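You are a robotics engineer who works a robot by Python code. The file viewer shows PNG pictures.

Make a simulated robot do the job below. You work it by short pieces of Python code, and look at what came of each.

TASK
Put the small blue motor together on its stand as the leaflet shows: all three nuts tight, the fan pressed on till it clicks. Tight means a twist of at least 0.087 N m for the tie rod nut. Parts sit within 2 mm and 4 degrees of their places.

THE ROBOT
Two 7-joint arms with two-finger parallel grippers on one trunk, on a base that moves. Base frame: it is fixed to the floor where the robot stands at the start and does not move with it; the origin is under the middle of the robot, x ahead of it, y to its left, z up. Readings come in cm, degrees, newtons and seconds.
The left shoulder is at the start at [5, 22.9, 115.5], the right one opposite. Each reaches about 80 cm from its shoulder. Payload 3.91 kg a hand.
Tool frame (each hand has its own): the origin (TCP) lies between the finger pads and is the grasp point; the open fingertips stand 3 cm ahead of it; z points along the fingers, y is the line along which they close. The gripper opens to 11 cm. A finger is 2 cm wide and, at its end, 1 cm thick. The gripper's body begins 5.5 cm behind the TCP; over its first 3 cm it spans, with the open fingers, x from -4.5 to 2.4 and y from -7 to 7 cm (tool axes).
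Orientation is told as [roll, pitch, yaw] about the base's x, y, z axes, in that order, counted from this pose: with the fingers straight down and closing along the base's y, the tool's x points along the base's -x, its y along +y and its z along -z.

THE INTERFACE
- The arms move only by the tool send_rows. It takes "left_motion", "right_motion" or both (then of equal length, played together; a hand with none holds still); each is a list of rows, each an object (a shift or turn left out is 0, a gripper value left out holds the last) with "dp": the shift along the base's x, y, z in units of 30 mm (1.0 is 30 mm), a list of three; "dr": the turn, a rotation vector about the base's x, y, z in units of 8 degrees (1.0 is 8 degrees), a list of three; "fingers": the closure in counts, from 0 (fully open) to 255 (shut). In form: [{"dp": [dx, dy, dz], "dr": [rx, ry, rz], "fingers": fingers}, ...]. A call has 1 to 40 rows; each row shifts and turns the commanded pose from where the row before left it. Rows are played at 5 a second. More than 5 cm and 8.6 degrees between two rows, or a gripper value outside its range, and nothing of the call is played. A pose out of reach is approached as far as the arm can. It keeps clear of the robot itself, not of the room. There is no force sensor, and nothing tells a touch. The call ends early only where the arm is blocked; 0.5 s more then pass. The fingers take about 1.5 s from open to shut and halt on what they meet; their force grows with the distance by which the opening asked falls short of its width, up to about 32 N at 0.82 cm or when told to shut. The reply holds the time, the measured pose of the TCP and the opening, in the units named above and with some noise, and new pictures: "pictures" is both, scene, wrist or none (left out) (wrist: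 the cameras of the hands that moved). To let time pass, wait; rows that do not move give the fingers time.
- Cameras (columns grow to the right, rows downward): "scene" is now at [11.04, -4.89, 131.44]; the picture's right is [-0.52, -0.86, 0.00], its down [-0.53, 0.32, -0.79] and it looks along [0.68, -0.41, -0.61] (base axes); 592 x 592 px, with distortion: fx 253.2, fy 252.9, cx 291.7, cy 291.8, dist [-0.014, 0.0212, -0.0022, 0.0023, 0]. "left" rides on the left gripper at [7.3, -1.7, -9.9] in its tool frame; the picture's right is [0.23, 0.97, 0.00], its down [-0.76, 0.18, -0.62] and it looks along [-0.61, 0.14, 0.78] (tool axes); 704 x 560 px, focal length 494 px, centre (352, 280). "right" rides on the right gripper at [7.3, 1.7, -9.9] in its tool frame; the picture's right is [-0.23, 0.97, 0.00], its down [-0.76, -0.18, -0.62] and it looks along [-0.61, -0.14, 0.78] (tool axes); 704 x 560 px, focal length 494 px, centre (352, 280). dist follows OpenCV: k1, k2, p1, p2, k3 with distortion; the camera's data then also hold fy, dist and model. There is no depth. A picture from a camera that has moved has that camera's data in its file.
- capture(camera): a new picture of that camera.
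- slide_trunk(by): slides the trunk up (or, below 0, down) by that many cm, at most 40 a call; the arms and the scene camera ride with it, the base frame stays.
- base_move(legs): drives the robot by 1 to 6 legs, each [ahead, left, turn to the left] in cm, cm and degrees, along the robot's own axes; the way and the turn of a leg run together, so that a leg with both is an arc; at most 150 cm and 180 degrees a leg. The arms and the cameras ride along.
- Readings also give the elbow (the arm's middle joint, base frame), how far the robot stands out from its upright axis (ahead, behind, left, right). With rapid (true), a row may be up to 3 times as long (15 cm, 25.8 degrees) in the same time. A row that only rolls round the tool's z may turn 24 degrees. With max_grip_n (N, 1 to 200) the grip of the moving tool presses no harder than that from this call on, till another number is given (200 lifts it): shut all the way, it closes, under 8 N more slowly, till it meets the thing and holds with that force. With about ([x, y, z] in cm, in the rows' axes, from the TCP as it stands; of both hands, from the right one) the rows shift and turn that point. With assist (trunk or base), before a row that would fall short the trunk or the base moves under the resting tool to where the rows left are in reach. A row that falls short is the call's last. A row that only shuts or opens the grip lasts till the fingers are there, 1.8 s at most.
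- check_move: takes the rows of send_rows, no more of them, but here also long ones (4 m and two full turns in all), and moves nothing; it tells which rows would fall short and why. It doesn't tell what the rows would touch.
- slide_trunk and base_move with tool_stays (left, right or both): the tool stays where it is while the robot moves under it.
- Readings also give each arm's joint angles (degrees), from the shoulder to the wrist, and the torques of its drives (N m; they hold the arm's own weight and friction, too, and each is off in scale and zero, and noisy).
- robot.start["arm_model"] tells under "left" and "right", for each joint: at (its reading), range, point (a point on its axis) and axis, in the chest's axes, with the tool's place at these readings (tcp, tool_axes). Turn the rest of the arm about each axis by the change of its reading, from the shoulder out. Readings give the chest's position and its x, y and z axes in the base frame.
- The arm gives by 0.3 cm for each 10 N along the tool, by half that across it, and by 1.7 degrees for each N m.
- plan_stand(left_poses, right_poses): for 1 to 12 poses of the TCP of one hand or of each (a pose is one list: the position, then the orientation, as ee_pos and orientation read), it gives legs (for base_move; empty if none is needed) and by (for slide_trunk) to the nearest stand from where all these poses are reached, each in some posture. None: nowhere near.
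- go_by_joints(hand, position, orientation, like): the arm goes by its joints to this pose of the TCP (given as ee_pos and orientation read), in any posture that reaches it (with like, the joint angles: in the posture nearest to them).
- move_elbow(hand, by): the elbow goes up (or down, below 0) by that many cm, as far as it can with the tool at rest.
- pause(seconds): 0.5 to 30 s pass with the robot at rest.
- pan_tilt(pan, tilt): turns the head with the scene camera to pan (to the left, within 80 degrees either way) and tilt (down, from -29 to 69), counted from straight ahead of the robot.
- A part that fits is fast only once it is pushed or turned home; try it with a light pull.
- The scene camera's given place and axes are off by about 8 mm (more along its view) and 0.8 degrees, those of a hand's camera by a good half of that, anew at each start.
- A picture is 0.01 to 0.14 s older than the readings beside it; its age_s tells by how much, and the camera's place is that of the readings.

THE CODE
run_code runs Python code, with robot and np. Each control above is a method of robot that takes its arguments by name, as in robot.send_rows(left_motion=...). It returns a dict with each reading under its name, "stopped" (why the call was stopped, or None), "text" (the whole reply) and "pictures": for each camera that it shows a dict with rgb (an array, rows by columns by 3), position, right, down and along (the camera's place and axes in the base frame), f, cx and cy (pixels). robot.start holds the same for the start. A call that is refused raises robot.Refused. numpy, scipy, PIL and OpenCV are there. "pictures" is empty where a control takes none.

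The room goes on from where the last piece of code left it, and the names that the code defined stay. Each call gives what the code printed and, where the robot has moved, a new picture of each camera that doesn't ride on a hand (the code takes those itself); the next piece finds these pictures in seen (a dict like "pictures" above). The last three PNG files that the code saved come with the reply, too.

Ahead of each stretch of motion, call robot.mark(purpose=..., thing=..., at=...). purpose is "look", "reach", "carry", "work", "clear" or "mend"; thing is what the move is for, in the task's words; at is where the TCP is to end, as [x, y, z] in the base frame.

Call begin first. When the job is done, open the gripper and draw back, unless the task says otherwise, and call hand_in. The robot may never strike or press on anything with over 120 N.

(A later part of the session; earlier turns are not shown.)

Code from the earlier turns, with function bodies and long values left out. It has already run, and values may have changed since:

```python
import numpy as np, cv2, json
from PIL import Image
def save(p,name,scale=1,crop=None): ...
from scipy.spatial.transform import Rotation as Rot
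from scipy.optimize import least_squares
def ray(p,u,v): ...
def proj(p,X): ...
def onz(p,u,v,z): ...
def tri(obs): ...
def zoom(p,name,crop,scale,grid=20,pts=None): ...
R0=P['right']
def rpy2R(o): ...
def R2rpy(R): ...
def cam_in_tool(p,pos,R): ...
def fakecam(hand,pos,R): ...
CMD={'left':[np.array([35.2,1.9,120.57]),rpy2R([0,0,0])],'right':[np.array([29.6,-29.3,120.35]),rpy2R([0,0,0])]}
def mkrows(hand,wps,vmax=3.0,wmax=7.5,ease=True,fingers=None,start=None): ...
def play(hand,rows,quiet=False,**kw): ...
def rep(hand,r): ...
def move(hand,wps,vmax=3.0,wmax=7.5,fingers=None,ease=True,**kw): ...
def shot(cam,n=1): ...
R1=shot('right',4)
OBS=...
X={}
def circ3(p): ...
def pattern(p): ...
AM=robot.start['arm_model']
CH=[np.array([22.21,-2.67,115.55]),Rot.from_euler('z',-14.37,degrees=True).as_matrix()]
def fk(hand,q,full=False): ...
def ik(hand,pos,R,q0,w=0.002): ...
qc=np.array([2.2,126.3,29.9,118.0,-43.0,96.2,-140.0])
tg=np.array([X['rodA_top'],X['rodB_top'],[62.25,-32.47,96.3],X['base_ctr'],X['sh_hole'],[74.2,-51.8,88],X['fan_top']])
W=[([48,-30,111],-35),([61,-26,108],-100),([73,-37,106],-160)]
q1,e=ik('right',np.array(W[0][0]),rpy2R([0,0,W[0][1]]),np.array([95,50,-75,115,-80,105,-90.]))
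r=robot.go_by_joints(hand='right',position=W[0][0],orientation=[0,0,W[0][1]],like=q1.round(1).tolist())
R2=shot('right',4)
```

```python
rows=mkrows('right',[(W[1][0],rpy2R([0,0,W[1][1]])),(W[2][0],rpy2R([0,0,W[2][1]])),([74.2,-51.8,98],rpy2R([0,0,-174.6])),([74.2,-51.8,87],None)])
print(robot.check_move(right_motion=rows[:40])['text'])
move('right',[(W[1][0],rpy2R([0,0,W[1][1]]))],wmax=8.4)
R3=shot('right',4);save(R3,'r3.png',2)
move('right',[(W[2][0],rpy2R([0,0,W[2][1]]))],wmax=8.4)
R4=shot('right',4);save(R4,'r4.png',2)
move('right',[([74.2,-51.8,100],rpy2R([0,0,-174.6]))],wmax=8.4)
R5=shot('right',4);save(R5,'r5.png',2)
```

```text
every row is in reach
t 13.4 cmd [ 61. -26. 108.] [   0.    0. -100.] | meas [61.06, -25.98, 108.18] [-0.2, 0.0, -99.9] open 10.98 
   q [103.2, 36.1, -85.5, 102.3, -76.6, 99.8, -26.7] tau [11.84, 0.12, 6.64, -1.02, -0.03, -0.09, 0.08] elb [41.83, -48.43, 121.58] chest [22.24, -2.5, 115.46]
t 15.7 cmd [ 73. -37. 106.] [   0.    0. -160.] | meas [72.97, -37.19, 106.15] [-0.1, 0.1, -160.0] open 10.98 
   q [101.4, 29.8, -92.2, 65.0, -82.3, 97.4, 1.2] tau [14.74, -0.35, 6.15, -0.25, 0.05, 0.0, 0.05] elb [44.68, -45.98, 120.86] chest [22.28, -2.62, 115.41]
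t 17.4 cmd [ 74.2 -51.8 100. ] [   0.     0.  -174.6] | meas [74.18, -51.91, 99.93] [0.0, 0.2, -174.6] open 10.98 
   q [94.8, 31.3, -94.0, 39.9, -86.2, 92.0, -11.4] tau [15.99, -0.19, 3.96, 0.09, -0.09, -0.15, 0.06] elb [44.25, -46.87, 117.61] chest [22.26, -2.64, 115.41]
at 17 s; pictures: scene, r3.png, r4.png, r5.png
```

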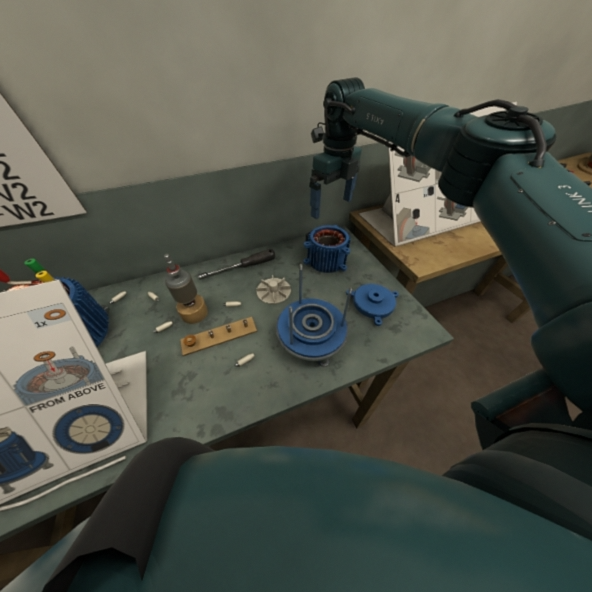

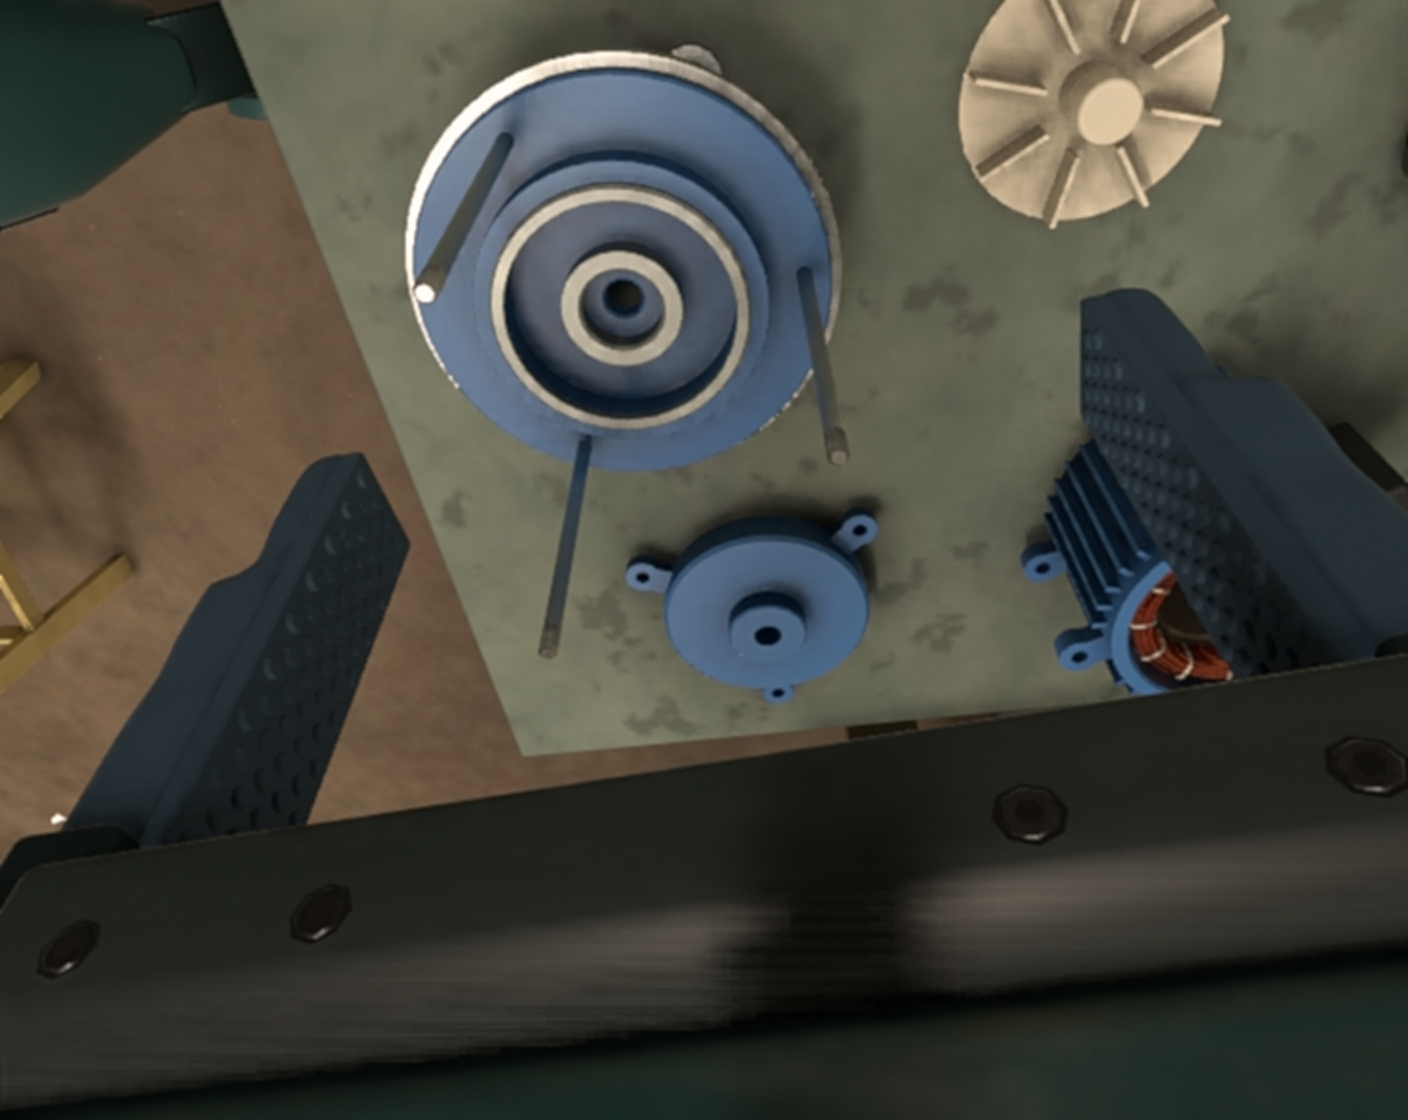

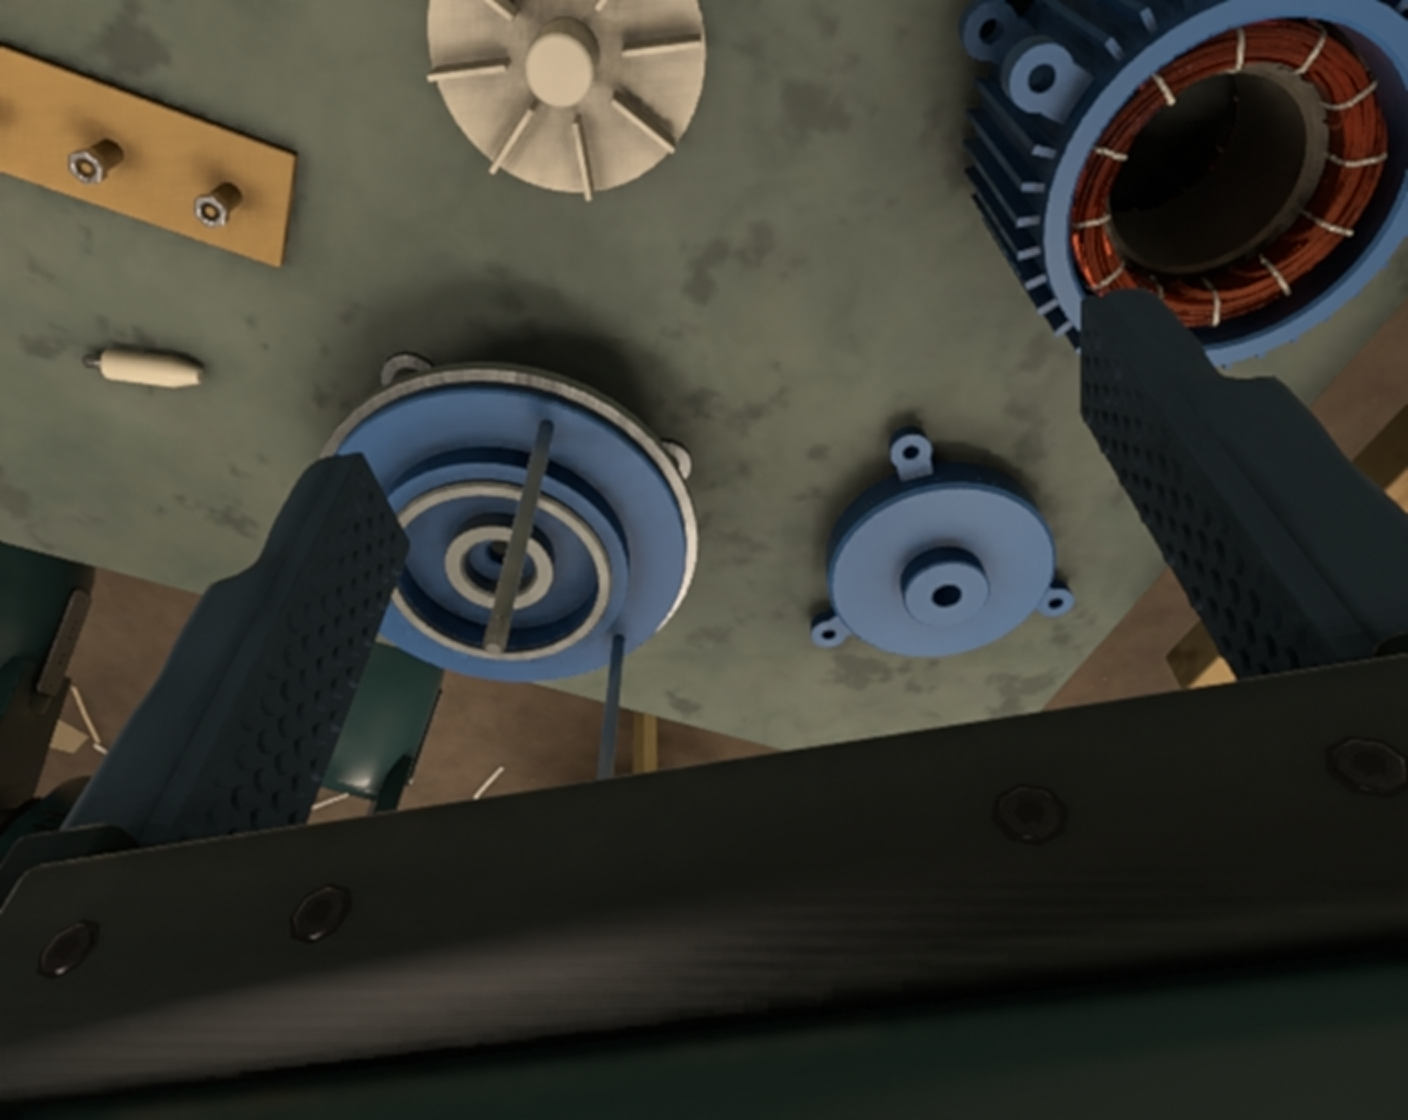

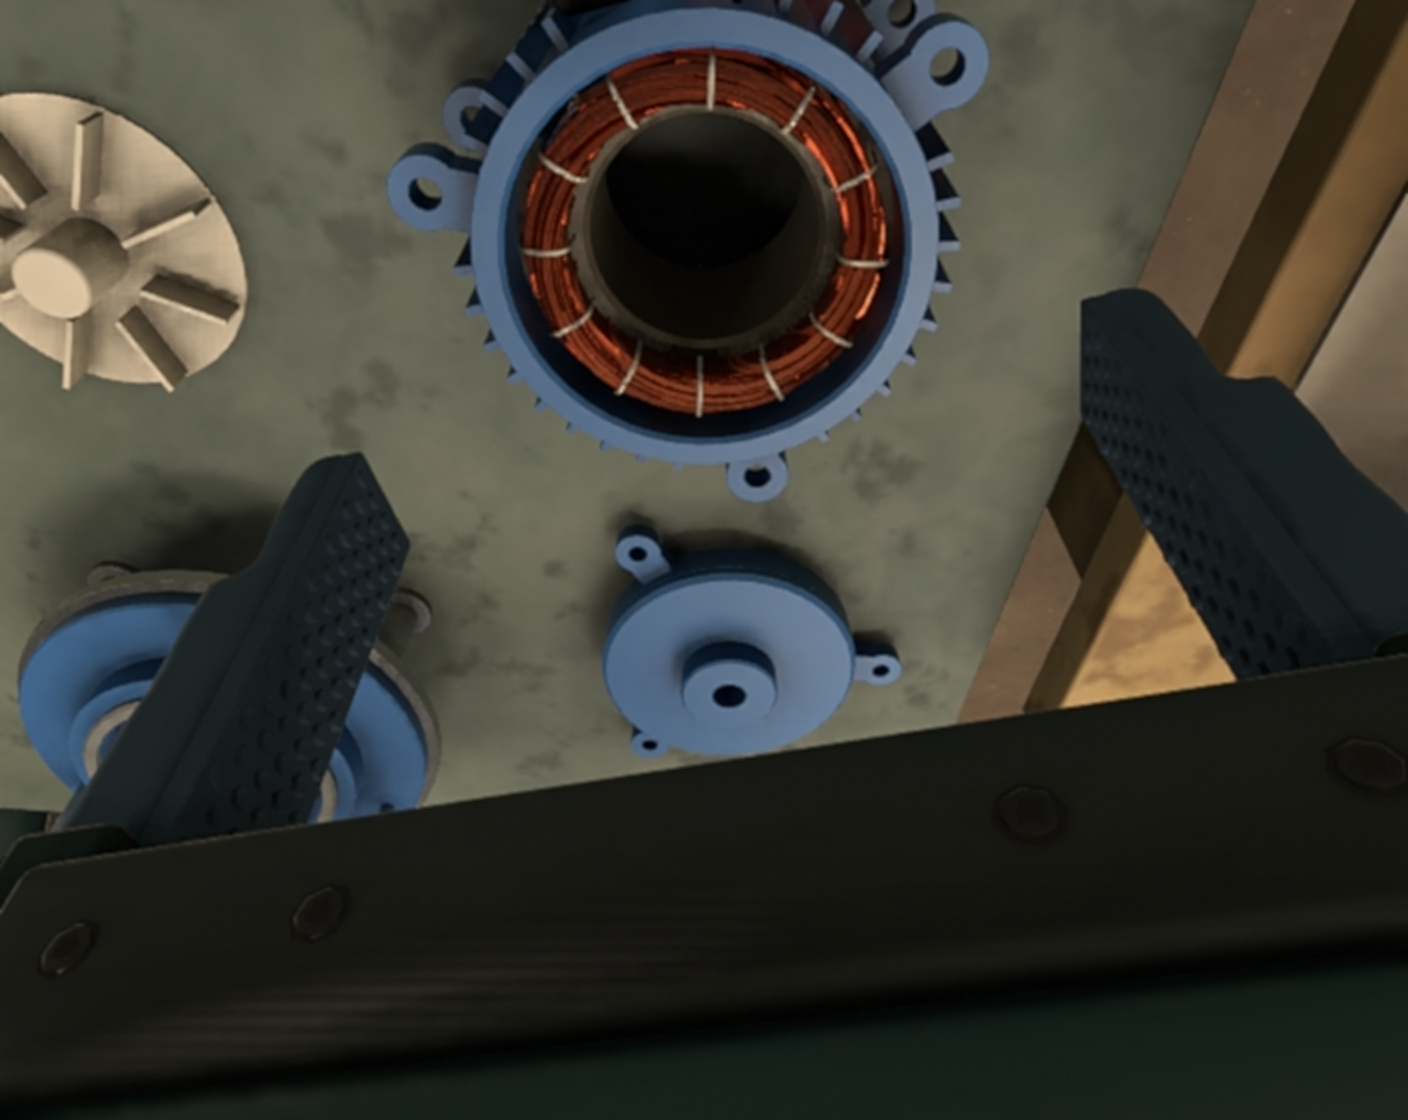

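```python
def h(d): return {k:(v[0]/2-.25,v[1]/2-.25) for k,v in d.items()}
CL={}
CL[0]={k:o[0][1:] for k,o in OBS.items()}
CL[1]={k:o[1][1:] for k,o in OBS.items()};CL[1].update(st_Atop=(341.5,353),st_Btop=(423.5,316),sh_lug3=(244.1,166.8))
CL[2]=h(dict(sh_hole=(519,502),sh_lug1=(488,358),sh_lug2=(653,507),sh_lug3=(429,534),base_ctr=(848,251),rodA_top=(1054,203),rodB_top=(667,429),rodC_top=(985,549),rodA_bot=(958,84),rodB_bot=(676,268),rodC_bot=(923,372),fan_top=(1071,484),st_Ctop=(698,726),st_Cbot=(699,643),st_Bbot=(894,652),nut3=(1230,210),nut2=(1336,152),corner=(122,334)))
CL[3]=h(dict(rodA_top=(425,293),rodB_top=(547,651),rodC_top=(838,456),rodA_bot=(506,140),rodB_bot=(585,440),rodC_bot=(805,272),base_ctr=(622,307),sh_hole=(768,635),sh_lug1=(642,577),sh_lug2=(859,529),sh_lug3=(778,693),st_Ctop=(1079,656),st_Cbot=(1043,568),fan_top=(1111,111),corner=(523,756)))
CL[4]=h(dict(rodC_top=(494,648),rodC_bot=(546,426),rodB_bot=(618,638),base_ctr=(499,567),sh_hole=(947,595),sh_lug2=(910,452),sh_lug1=(829,634),sh_lug3=(1056,603),fan_top=(558,69),st_Btop=(1042,78),nut3=(211,210),nut2=(87,167)))
CL[5]=h(dict(st_Btop=(425,192),st_Atop=(947,65),st_Ctop=(757,476),sh_hole=(729,695),sh_lug2=(637,553),sh_lug3=(880,670),sh_lug1=(650,744),fan_top=(51,283)))
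V=[R0,R1,R2,R3,R4,R5]
R0['cmd']=(np.array([29.6,-29.3,120.38]),rpy2R([0,0,0]))
def Rc_of(p):
    M=np.stack([p['right'],p['down'],p['along']],1);u,s,vt=np.linalg.svd(M);return u@vt
# nominal mount from given camera data vs commanded poses
ts=[];Rs=[]
for p in V:
    pos,R=p['cmd'];ts.append(R.T@(p['position']-pos));Rs.append(R.T@Rc_of(p))
Rm=Rot.from_matrix(Rs).mean();print(np.array(ts));print(np.degrees((Rot.from_matrix(Rs)*Rm.inv()).as_rotvec()))
TN=np.mean(ts,0);RN=Rm.as_matrix();print(TN,RN)
def camof(p,mount,d=np.zeros(6),src='given'):
    if src=='cmd': pos,R=p['cmd']
    else: R=Rc_of(p)@RN.T;pos=p['position']-R@TN
    R=Rot.from_rotvec(np.radians(d[3:])).as_matrix()@R;pos=pos+d[:3]
    Rw=R@Rot.from_rotvec(np.radians(mount[3:6])).as_matrix()@RN
    q=dict(position=pos+R@(TN+mount[:3]),right=Rw[:,0],down=Rw[:,1],along=Rw[:,2],f=494.5,cx=351.5,cy=279.5,rgb=p['rgb'],tool=(pos,R))
    return q
names=sorted({k for c in CL.values() for k in c})
X0={k:tri([(V[i],*CL[i][k]) for i in CL if k in CL[i]])[0] for k in names}
for src in ('given','cmd'):
  for sp,sr in ((.001,.001),(.06,.08)):
    def f(x):
        m=x[:6];d=x[6:6+6*len(V)].reshape(-1,6);Pn=x[6+6*len(V):].reshape(-1,3);res=[]
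        for i,p in enumerate(V):
            c=camof(p,m,d[i],src);ks=list(CL[i])
            res.append((proj(c,Pn[[names.index(k) for k in ks]])-np.array([CL[i][k] for k in ks])).ravel()/.4)
        return np.r_[np.concatenate(res),m[:3]/.4,m[3:]/.5,(d[:,:3]/sp).ravel(),(d[:,3:]/sr).ravel()]
    s=least_squares(f,np.r_[np.zeros(6+6*len(V)),np.array([X0[k] for k in names]).ravel()],loss='soft_l1')
    n=sum(len(c) for c in CL.values())*2
    print(src,sp,'cost',s.cost,'rms',np.sqrt(np.mean(s.fun[:n]**2))*.4,'mount',s.x[:6])
    if sp>.01:
        print(s.x[6:6+6*len(V)].reshape(-1,6))
        XB={k:v for k,v in zip(names,s.x[6+6*len(V):].reshape(-1,3))}
        if src=='given': sol=s.x.copy();XG=XB
for k in names: print(k,XG[k],XB[k])
```

```text
[[ 7.27   1.78  -9.87 ]
 [ 7.301  1.825 -9.86 ]
 [ 7.314  1.886 -9.99 ]
 [ 7.442  1.724 -9.93 ]
 [ 7.26   1.748 -9.88 ]
 [ 7.179  1.834 -9.81 ]]
[[-0.09  -0.035  0.056]
 [-0.062 -0.029  0.028]
 [-0.033  0.046  0.143]
 [ 0.164 -0.139 -0.086]
 [ 0.091 -0.01  -0.011]
 [-0.071  0.168 -0.13 ]]
[ 7.295  1.799 -9.89 ] [[-0.227 -0.762 -0.606]
 [ 0.974 -0.177 -0.143]
 [ 0.002 -0.623  0.782]]
given 0.001 cost 86.51991307813864 rms 0.5345054391061742 mount [ 0.794 -0.17  -0.018 -0.187 -0.146 -0.017]
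given 0.06 cost 31.00563056895186 rms 0.2550211300278414 mount [ 0.638 -0.035 -0.009 -0.041 -0.165  0.124]
[[-0.068  0.029  0.027 -0.013  0.003  0.056]
 [ 0.021  0.011 -0.026  0.001  0.019  0.013]
 [-0.017 -0.076 -0.124  0.022 -0.028 -0.131]
 [ 0.034 -0.024  0.01   0.012  0.027  0.066]
 [ 0.022 -0.018  0.029 -0.027 -0.006  0.002]
 [-0.009  0.089  0.019  0.012  0.024 -0.057]]
cmd 0.001 cost 83.16746787044514 rms 0.5164369733641085 mount [ 0.65  -0.111  0.    -0.153 -0.317  0.14 ]
cmd 0.06 cost 33.514506247504144 rms 0.2576198789298195 mount [ 0.576 -0.037 -0.002 -0.039 -0.234  0.138]
[[-0.018 -0.01   0.002 -0.014 -0.008  0.013]
 [ 0.035  0.02  -0.058  0.019  0.009 -0.004]
 [ 0.001 -0.033 -0.026  0.045 -0.013 -0.274]
 [-0.012  0.062  0.109 -0.058  0.159  0.129]
 [ 0.017 -0.008  0.063  0.005  0.01  -0.019]
 [-0.02  -0.016 -0.037 -0.028 -0.053  0.016]]
base_ctr [ 55.619 -30.762  85.657] [ 55.663 -30.852  85.79 ]
corner [ 36.039 -56.412  79.422] [ 36.138 -56.434  79.574]
fan_top [ 73.138 -32.238  82.085] [ 73.136 -32.337  82.235]
nut2 [ 68.169 -16.533  81.743] [ 68.189 -16.678  81.867]
nut3 [ 67.167 -20.382  81.715] [ 67.186 -20.513  81.845]
rodA_bot [ 54.481 -24.489  84.825] [ 54.531 -24.6    84.947]
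rodA_top [ 54.467 -24.513  96.503] [ 54.507 -24.613  96.593]
rodB_bot [ 51.531 -35.673  84.775] [ 51.584 -35.747  84.918]
rodB_top [ 51.521 -35.686  96.475] [ 51.568 -35.749  96.575]
rodC_bot [ 61.831 -32.39   84.859] [ 61.857 -32.479  84.998]
rodC_top [ 61.792 -32.442  96.457] [ 61.813 -32.519  96.554]
sh_hole [ 53.924 -49.938  82.755] [ 53.964 -49.959  82.937]
sh_lug1 [ 48.992 -45.837  80.552] [ 49.048 -45.869  80.745]
sh_lug2 [ 59.715 -47.188  80.579] [ 59.74  -47.226  80.764]
sh_lug3 [ 52.28  -56.108  80.589] [ 52.324 -56.105  80.792]
st_Atop [ 76.75  -57.148  87.363] [ 76.734 -57.163  87.519]
st_Bbot [ 75.747 -45.581  81.281] [ 75.703 -45.623  81.49 ]
st_Btop [ 75.686 -45.59   87.336] [ 75.674 -45.648  87.463]
st_Cbot [ 67.164 -52.198  81.344] [ 67.165 -52.224  81.531]
st_Ctop [ 67.126 -52.186  87.376] [ 67.135 -52.216  87.524]
at 17 s; pictures: none, as the robot has not moved
```

```python
from scipy.ndimage import map_coordinates, gaussian_filter
from scipy.sparse import lil_matrix
GM_OPEN=np.zeros((560,704),np.uint8)
for poly in ([(0,410),(30,408),(102,287),(127,275),(150,227),(183,223),(208,272),(158,408),(704,322),(704,560),(0,560)],[(537,146),(572,140),(595,155),(614,185),(642,185),(704,252),(704,340),(615,342),(537,207)]):
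    cv2.fillPoly(GM_OPEN,[np.array(poly,np.int32)],1)
def circ_pts(c,r,th): 
    return np.stack([c[0]+r*np.cos(th),c[1]+r*np.sin(th),c[2]+0*th],1)
def measure(cam,pts,pts2,w=2.5,thr=4.,mask=None):
    """edge points along image normals. pts2: points a bit along the curve"""
    if 'f32' not in cam: cam['f32']=cam['rgb'].astype(np.float32)
    uv=np.atleast_2d(proj(cam,pts));t=np.atleast_2d(proj(cam,pts2))-uv;t/=np.linalg.norm(t,axis=1)[:,None];n=np.stack([t[:,1],-t[:,0]],1)
    s=np.arange(-w-1,w+1.01,.25)
    G=uv[:,None]+n[:,None]*s[None,:,None]
    prof=np.stack([np.mean([map_coordinates(cam['f32'][...,c],[G[...,1]+o*t[:,1:2],G[...,0]+o*t[:,0:1]],order=1,mode='nearest') for o in(-.5,0,.5)],0) for c in range(3)],-1)
    g=np.linalg.norm(prof[:,4:]-prof[:,:-4],axis=-1)/np.sqrt(3);ss=s[2:-2]
    g=gaussian_filter(g,(0,1.2))
    k=g.argmax(1);ok=(k>1)&(k<len(ss)-2)&(g.max(1)>thr)
    k=np.clip(k,2,len(ss)-3);i=np.arange(len(k))
    a,b,c=g[i,k-2],g[i,k],g[i,k+2];off=ss[k]+.5*np.clip(.5*(a-c)/(a-2*b+c-1e-9),-1,1)
    H,Wd=cam['rgb'].shape[:2]
    ok&=(uv[:,0]>4)&(uv[:,0]<Wd-5)&(uv[:,1]>4)&(uv[:,1]<H-5)
    if mask is not None:
        ok&=mask[np.clip(uv[:,1].astype(int),0,H-1),np.clip(uv[:,0].astype(int),0,Wd-1)]==0
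    return uv+n*off[:,None],n,ok
def draw(cam,curves,name,crop,scale,dots=None):
    im=cv2.resize(cam['rgb'][crop[1]:crop[3],crop[0]:crop[2]],None,fx=scale,fy=scale,interpolation=cv2.INTER_CUBIC).copy()
    for cu in curves:
        col=(255,255,0)
        if isinstance(cu,tuple): cu,col=cu
        uv=(np.atleast_2d(proj(cam,cu))-crop[:2]+.5)*scale-.5
        for q in uv:
            if abs(q).max()<1e4: cv2.circle(im,(int(round(q[0])),int(round(q[1]))),1,col,-1)
    if dots is not None:
        for q in (np.array(dots)-crop[:2]+.5)*scale-.5: cv2.circle(im,(int(round(q[0])),int(round(q[1]))),1,(255,0,0),-1)
    Image.fromarray(im).save(name)
MOUNT=sol[:6].copy();DV=sol[6:6+6*len(V)].reshape(-1,6).copy()
C=[camof(p,MOUNT,DV[i]) for i,p in enumerate(V)]
# rough radii from clicks
def rad(c,uv,ctr,z): return np.linalg.norm(onz(c,uv[0]/2-.25,uv[1]/2-.25,z)[:2]-ctr[:2])
b=XG['base_ctr']
print('boss',[rad(C[3],q,b,b[2]) for q in [(562,305),(683,310),(580,305),(665,310)]])
for z in (85.6,86,86.3): print('ring',z,[rad(C[3],q,b,z) for q in [(491,305),(750,310),(622,183),(620,430),(505,305),(736,310)]])
for z in (84.8,): print('flange',z,[rad(C[3],q,b,z) for q in [(416,260),(830,270),(622,70),(625,470)]])
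sc=np.r_[circ3(np.array([XG['st_Atop'],XG['st_Btop'],XG['st_Ctop']]))[0],0];print(sc)
for z in (88,88.3,88.6): print('rim',z,[rad(C[5],q,sc,z) for q in [(473,235),(938,235),(705,9),(700,463),(502,235),(909,235),(705,44),(700,440)]])
print('lug',rad(C[5],(388,192),XG['st_Btop'],87.35),rad(C[5],(408,192),XG['st_Btop'],87.35))
s_=XG['sh_hole'];print('sh',rad(C[5],(682,693),s_,s_[2]),rad(C[5],(713,695),s_,s_[2]),[rad(C[5],q,s_,81.6) for q in [(607,660),(850,665),(730,578),(730,752)]])
s_=XG['fan_top'];print('fan',rad(C[4],(526,69),s_,s_[2]),[[rad(C[4],q,s_,z) for q in [(427,30),(706,50),(570,191)]] for z in (79.6,80,80.4)])
```

```text
boss [np.float64(2.0819771453874285), np.float64(2.122999841496577), np.float64(1.4571213102850062), np.float64(1.4968701769236021)]
ring 85.6 [np.float64(4.56213430717323), np.float64(4.459029253490398), np.float64(4.230733269277752), np.float64(5.008776463350162), np.float64(4.074563213501225), np.float64(3.9707779980508726)]
ring 86 [np.float64(4.475116163460641), np.float64(4.438776884760755), np.float64(4.362318569549102), np.float64(4.7626525289321515), np.float64(3.994284764526103), np.float64(3.9563651145223004)]
ring 86.3 [np.float64(4.414909328725361), np.float64(4.428586598814742), np.float64(4.461111208372938), np.float64(4.578145435629744), np.float64(3.939750669671659), np.float64(3.951161612031032)]
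flange 84.8 [np.float64(7.247086768910213), np.float64(7.303728703348517), np.float64(7.389803630894186), np.float64(7.355662917157659)]
[ 73.51  -51.618   0.   ]
rim 88 [np.float64(5.212685034079861), np.float64(5.264265720048408), np.float64(5.0948517242954265), np.float64(5.434530668964225), np.float64(4.569057915428669), np.float64(4.620446108397423), np.float64(4.476610118514002), np.float64(4.732557231551702)]
rim 88.3 [np.float64(5.156900202475352), np.float64(5.207006181313182), np.float64(5.144563675229069), np.float64(5.240190527650129), np.float64(4.524293328458384), np.float64(4.574166828503327), np.float64(4.534815620415791), np.float64(4.547869346678273)]
rim 88.6 [np.float64(5.103913179759491), np.float64(5.152522702086772), np.float64(5.194275683483501), np.float64(5.045851928565968), np.float64(4.482697852145759), np.float64(4.531029207277338), np.float64(4.593021199097146), np.float64(4.363183697008769)]
lug 0.8263557498814937 0.37799137209809314
sh 1.8485147221587723 0.6293042525754167 [np.float64(4.895442381684585), np.float64(4.864923887116104), np.float64(5.0025151556589), np.float64(4.744931504449978)]
fan 1.0243407033092213 [[np.float64(4.611772981349053), np.float64(4.625344397909886), np.float64(4.590515187134783)], [np.float64(4.523299352310552), np.float64(4.626599785985789), np.float64(4.455573644031519)], [np.float64(4.436598866359952), np.float64(4.62926937078055), np.float64(4.321118375665735)]]
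at 17 s; pictures: none, as the robot has not moved
```

```python
M={}
def addM(**k): M.update(k)
addM(bx=XG['base_ctr'][0],by=XG['base_ctr'][1],boss_z=85.66,boss_ro=2.1,boss_ri=1.47,ring_z=86.4,ring_ro=4.45,ring_ri=3.94,fl_z=84.8,fl_r=7.3,rod_r=.25,rod_z=96.48)
for k in 'ABC': M['rod'+k+'x'],M['rod'+k+'y']=(XG['rod%s_top'%k][:2]+XG['rod%s_bot'%k][:2])/2
addM(sx=sc[0],sy=sc[1],rim_z=88.4,rim_ro=5.17,rim_ri=4.54,lug_zt=87.36,lug_zb=81.3,lug_ro=.82,lug_ri=.37)
for k in 'ABC': M['lug'+k+'x'],M['lug'+k+'y']=XG['st_%stop'%k][:2]
addM(hx=XG['sh_hole'][0],hy=XG['sh_hole'][1],hb_z=82.75,hb_ro=1.85,hb_ri=.62,hl_z=80.57,hl_ri=.35,hl_ro=.82)
for k in '123': M['hl'+k+'x'],M['hl'+k+'y']=XG['sh_lug'+k][:2]
addM(fx=XG['fan_top'][0],fy=XG['fan_top'][1],fh_z=82.08,fh_r=1.03,fd_z=79.6,fd_r=4.61)
# feature: name -> (kind, keys..., n, window, angle range)
FE={}
def addc(name,x,y,z,r,n=60,w=2.5,arc=None): FE[name]=dict(kind='c',k=(x,y,z,r),n=n,w=w,arc=arc)
addc('boss_o','bx','by','boss_z','boss_ro');addc('boss_i','bx','by','boss_z','boss_ri',40);addc('ring_o','bx','by','ring_z','ring_ro',90);addc('ring_i','bx','by','ring_z','ring_ri',90)
addc('rim_o','sx','sy','rim_z','rim_ro',90);
for k in 'ABC':
    addc('lugt'+k,'lug'+k+'x','lug'+k+'y','lug_zt','lug_ri',16,1.8);addc('lugb'+k,'lug'+k+'x','lug'+k+'y','lug_zb','lug_ri',16,1.8)
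    FE['rod'+k]=dict(kind='v',k=('rod'+k+'x','rod'+k+'y','rod_r'),z=(85.5,96.0),n=24,w=2.)
    addc('rodt'+k,'rod'+k+'x','rod'+k+'y','rod_z','rod_r',8,1.8,'far')
addc('hb_o','hx','hy','hb_z','hb_ro',40);addc('hb_i','hx','hy','hb_z','hb_ri',24,2)
for k in '123': addc('hl'+k,'hl'+k+'x','hl'+k+'y','hl_z','hl_ri',16,1.8)
addc('fh','fx','fy','fh_z','fh_r',30);addc('fd','fx','fy','fd_z','fd_r',70)
def fpts(F,M,cam,eps=0.):
    if F['kind']=='c':
        x,y,z,r=[M[k] if isinstance(k,str) else k for k in F['k']]
        if F['arc'] is None: th=np.linspace(0,2*np.pi,F['n'],endpoint=False)
        elif isinstance(F['arc'],str):
            a=np.arctan2(y-cam['position'][1],x-cam['position'][0])+(np.pi if F['arc']=='near' else 0);th=a+np.linspace(-1.2,1.2,F['n'])
        else: th=np.radians(np.linspace(*F['arc'],F['n']))
        return circ_pts((x,y,z),r,th+eps)
    if F['kind']=='v':
        x,y,r=[M[k] if isinstance(k,str) else k for k in F['k']]
        d=np.array([x,y])-cam['position'][:2];D=np.linalg.norm(d);d/=D;s=np.array([-d[1],d[0]])
        z=np.linspace(*F['z'],F['n']//2)+eps;o=[]
        for sg in(1,-1):
            q=np.array([x,y])+r*(sg*s*np.sqrt(1-(r/D)**2)-d*r/D);o.append(np.c_[np.tile(q,(len(z),1)),z])
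        return np.vstack(o)
vis={0:['boss_o','boss_i','ring_o','ring_i','rodA','rodB','rodC','rodtA','rodtB','hb_o','hb_i','hl1','hl2','fh','fd','lugtC','lugbC','lugbB','rim_o'],
1:['boss_o','boss_i','ring_o','ring_i','rodA','rodB','rodC','rodtA','rodtB','hb_o','hb_i','hl1','hl2','hl3','fh','fd','lugtA','lugtB','lugtC','lugbC','lugbB','rim_o'],
2:['boss_o','boss_i','ring_o','ring_i','rodA','rodB','rodC','rodtA','rodtB','rodtC','hb_o','hb_i','hl1','hl2','hl3','fh','fd','lugtC','lugbC','lugbB','rim_o'],
3:['boss_o','boss_i','ring_o','ring_i','rodA','rodB','rodC','rodtA','rodtB','rodtC','hb_o','hb_i','hl1','hl2','hl3','fh','fd','lugtC','lugbC','rim_o'],
4:['boss_o','boss_i','ring_o','ring_i','rodB','rodC','rodtC','hb_o','hb_i','hl1','hl2','hl3','fh','fd','lugtB','rim_o'],
5:['hb_o','hb_i','hl1','hl2','hl3','fh','fd','lugtA','lugtB','lugtC','rim_o']}
def toolprior(p):
    # blend of commanded pose and the pose behind the camera data
    R=Rc_of(p)@RN.T;pos=p['position']-R@TN
    return np.r_[(p['cmd'][0]-pos)*.5,np.degrees(Rot.from_matrix(p['cmd'][1]@R.T).as_rotvec())*.3]
def edgeBA(V,vis,M,free,MOUNT,DV,iters=3,free_mount=True,masks=None,sig=.35,sp=.06,sr=.1,verbose=True):
    pri=np.array([toolprior(p) for p in V])
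    for it in range(iters):
        data=[]
        for i,p in enumerate(V):
            c=camof(p,MOUNT,DV[i])
            for nm in vis[i]:
                F=FE[nm];q,n,ok=measure(c,fpts(F,M,c),fpts(F,M,c,.01),F['w'],mask=(masks[i] if masks else GM_OPEN))
                if ok.any(): data.append((i,nm,q[ok],n[ok],ok))
        def un(x):
            m=x[:6] if free_mount else MOUNT;d=x[6:6+6*len(V)].reshape(-1,6);MM=dict(M);MM.update(zip(free,x[6+6*len(V):]));return m,d,MM
        def f(x):
            m,d,MM=un(x);cs=[camof(p,m,d[i]) for i,p in enumerate(V)]
            res=[((np.atleast_2d(proj(cs[i],fpts(FE[nm],MM,cs[i])[ok]))-q)*n).sum(1)/sig for i,nm,q,n,ok in data]
            r=np.concatenate(res);r=np.sign(r)*np.sqrt(np.log1p(r*r))   # cauchy
            dd=d-pri
            return np.r_[r*.6,(x[:3])/.5 if free_mount else x[:3]-MOUNT[:3],x[3:6]/.5 if free_mount else x[3:6]-MOUNT[3:],(dd[:,:3]/sp).ravel(),(dd[:,3:]/sr).ravel(),(x[6+6*len(V):]-x0[6+6*len(V):])/1.]
        x0=np.r_[MOUNT,DV.ravel(),[M[k] for k in free]]
        s=least_squares(f,x0,max_nfev=12,x_scale=.1)
        MOUNT,DV,M=un(s.x)
        cs=[camof(p,MOUNT,DV[i]) for i,p in enumerate(V)]
        rr=np.concatenate([((np.atleast_2d(proj(cs[i],fpts(FE[nm],M,cs[i])[ok]))-q)*n).sum(1) for i,nm,q,n,ok in data])
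        if verbose: print('it',it,'n',len(rr),'med',np.median(abs(rr)).round(3),'mount',MOUNT)
    return M,MOUNT,DV,data
import time;t0=time.time()
M,MOUNT,DV,data=edgeBA(V,vis,M,list(M),MOUNT,DV)
print(time.time()-t0);print(DV);print({k:round(float(v),3) for k,v in M.items()})
for pre,ks in (('rod','ABC'),('lug','ABC'),('hl','213')): pattern(np.array([[M[pre+k+'x'],M[pre+k+'y']] for k in ks]))
C=[camof(p,MOUNT,DV[i]) for i,p in enumerate(V)]
draw(C[5],[fpts(FE[n],M,C[5]) for n in vis[5]],'a.png',(180,0,520,390),3.2)
draw(C[3],[fpts(FE[n],M,C[3]) for n in vis[3]],'b.png',(190,0,630,380),3.2)
```

```text
it 0 n 3329 med 0.134 mount [ 0.605 -0.075  0.029 -0.055 -0.161  0.11 ]
it 1 n 3262 med 0.13 mount [ 0.598 -0.072  0.023 -0.054 -0.171  0.122]
it 2 n 3258 med 0.128 mount [ 0.597 -0.074  0.005 -0.055 -0.169  0.122]
12.61609435081482
[[-0.049 -0.001  0.02   0.011  0.033  0.062]
 [ 0.027 -0.018  0.005  0.053  0.095  0.019]
 [-0.019 -0.067 -0.072  0.047  0.041 -0.114]
 [ 0.069 -0.031 -0.026 -0.039  0.051  0.051]
 [ 0.048 -0.071  0.04  -0.016  0.08   0.016]
 [ 0.004  0.081  0.033 -0.012  0.082 -0.037]]
{'bx': 55.604, 'by': -30.822, 'boss_z': 85.861, 'boss_ro': 2.103, 'boss_ri': 1.497, 'ring_z': 86.453, 'ring_ro': 4.364, 'ring_ri': 3.97, 'fl_z': 84.8, 'fl_r': 7.3, 'rod_r': 0.263, 'rod_z': 96.442, 'rodAx': 54.474, 'rodAy': -24.541, 'rodBx': 51.511, 'rodBy': -35.727, 'rodCx': 61.771, 'rodCy': -32.451, 'sx': 73.47, 'sy': -51.598, 'rim_z': 88.41, 'rim_ro': 5.188, 'rim_ri': 4.54, 'lug_zt': 87.462, 'lug_zb': 81.472, 'lug_ro': 0.82, 'lug_ri': 0.305, 'lugAx': 76.64, 'lugAy': -57.097, 'lugBx': 75.594, 'lugBy': -45.566, 'lugCx': 67.095, 'lugCy': -52.159, 'hx': 53.892, 'hy': -49.919, 'hb_z': 82.824, 'hb_ro': 1.83, 'hb_ri': 0.628, 'hl_z': 80.663, 'hl_ri': 0.306, 'hl_ro': 0.82, 'hl1x': 49.001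, 'hl1y': -45.834, 'hl2x': 59.688, 'hl2y': -47.205, 'hl3x': 52.268, 'hl3y': -56.099, 'fx': 73.069, 'fy': -32.279, 'fh_z': 82.147, 'fh_r': 1.054, 'fd_z': 79.653, 'fd_r': 4.598}
ctr [ 55.598 -30.824] r 6.383358048108173 ang [100.141 230.183 345.239] gaps [130.043 115.055 114.902]
ctr [ 73.448 -51.574] r 6.379481994832147 ang [300.025  70.34  185.26 ] gaps [130.314 114.921 114.765]
ctr [ 53.908 -49.925] r 6.38848335820058 ang [ 25.203 140.179 255.12 ] gaps [114.976 114.941 130.083]
at 17 s; pictures: a.png, b.png
```

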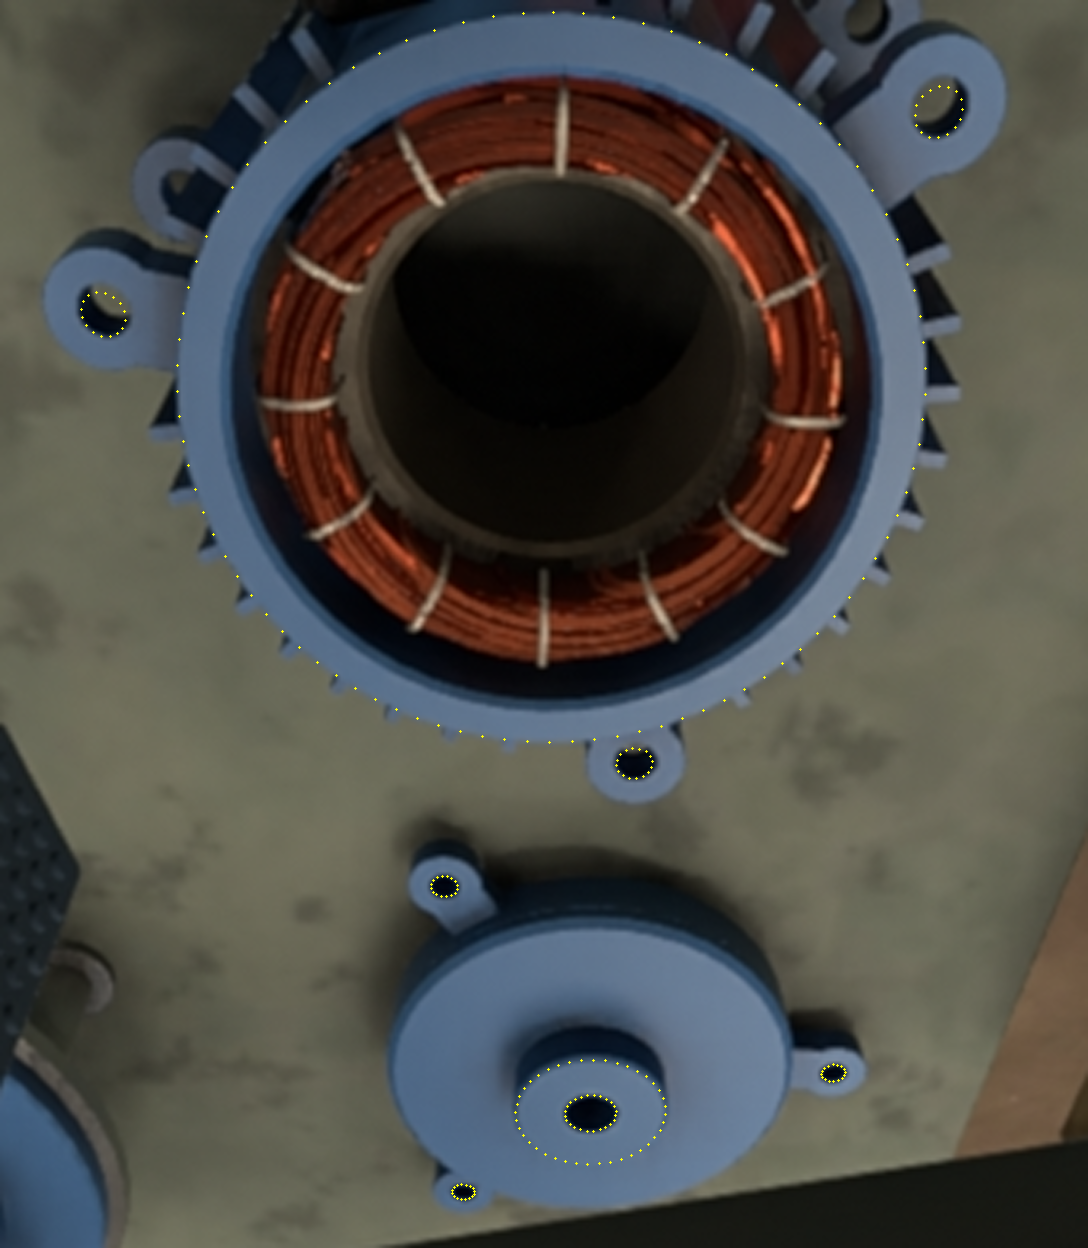

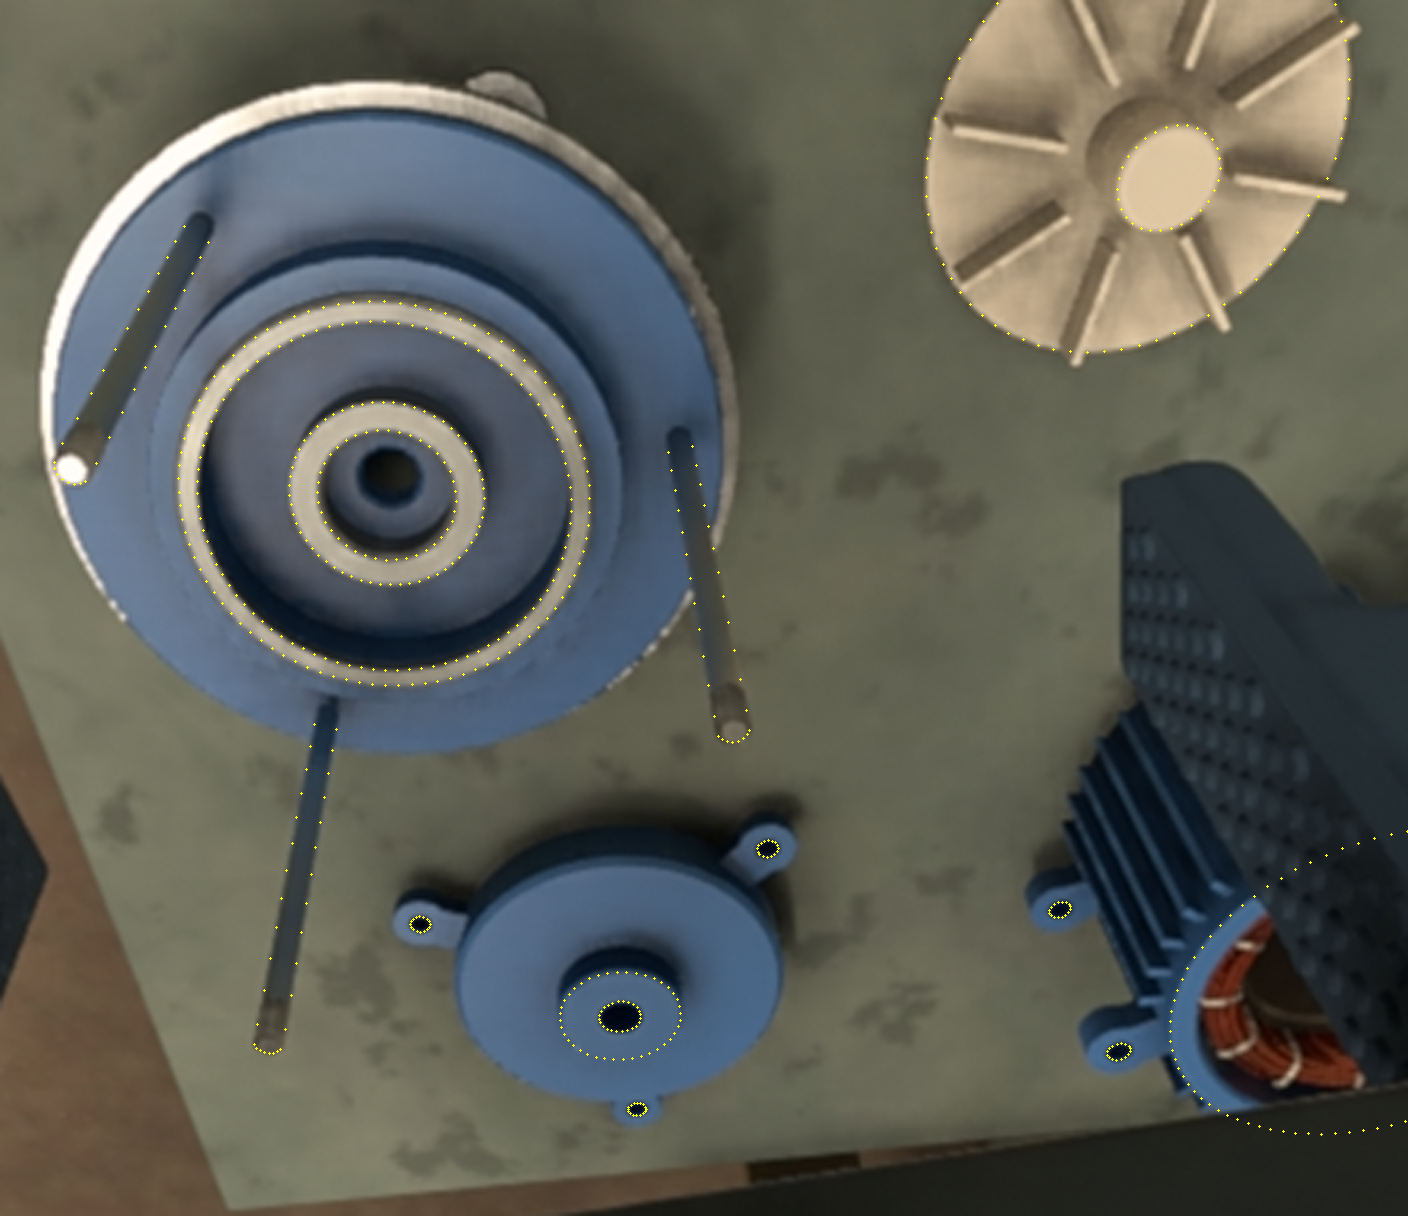

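```python
tips=np.array([(948,253),(959,322),(959,392),(945,459),(921,522),(887,579),(847,627),(801,668),(748,702),(508,750),(447,737),(388,718),(333,688),(283,652),(239,607),(201,556),(172,497),(153,433)])/3.2+[180-.5,-.5]
s=least_squares(lambda x:[np.linalg.norm(onz(C[5],*q,x[1])[:2]-[M['sx'],M['sy']])-x[0] for q in tips],[5.7,87.5]);print('fins r,z',s.x,abs(s.fun).max())
print([round(np.degrees(np.arctan2(*(onz(C[5],*q,s.x[1])[:2]-[M['sx'],M['sy']])[::-1]))%360) for q in tips])
def toolcam(p,mount=None):
    mount=MOUNT if mount is None else mount
    Rw=Rot.from_rotvec(np.radians(mount[3:6])).as_matrix()@RN
    return dict(position=TN+mount[:3],right=Rw[:,0],down=Rw[:,1],along=Rw[:,2],f=494.5,cx=351.5,cy=279.5,rgb=p['rgb'])
tc=toolcam(R3)
def ony(c,u,v,y):
    o,d=ray(c,u,v);return o+d*(y-o[1])/d[1]
for q,y in [((540.5,150),5.49),((540.5,205),5.49),((179.5,226),-5.49),((204,272.5),-5.49),((154,411),-5.49),((618,340),5.49)]: print(q,ony(tc,*q,y))
fl=[np.array([[x,y,z] for z in np.linspace(-3,3,13) for x in(-1,1)]+[[x,y,3] for x in np.linspace(-1,1,9)]) for y in(-5.49,5.49)]
draw(tc,fl,'a.png',(20,190,260,430),4);draw(tc,fl,'b.png',(490,110,704,350),4)
```

```text
fins r,z [ 5.786 87.765] 0.019790310625027452
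[285, 275, 265, 255, 245, 235, 226, 216, 206, 165, 155, 145, 135, 125, 115, 105, 95, 85]
(540.5, 150) [1.111 5.49  3.007]
(540.5, 205) [-0.66   5.49   2.988]
(179.5, 226) [ 0.927 -5.49   3.355]
(204, 272.5) [-0.967 -5.49   3.336]
(154, 411) [-1.059 -5.49  -2.231]
(618, 340) [-0.742  5.49  -2.511]
at 17 s; pictures: a.png, b.png
```

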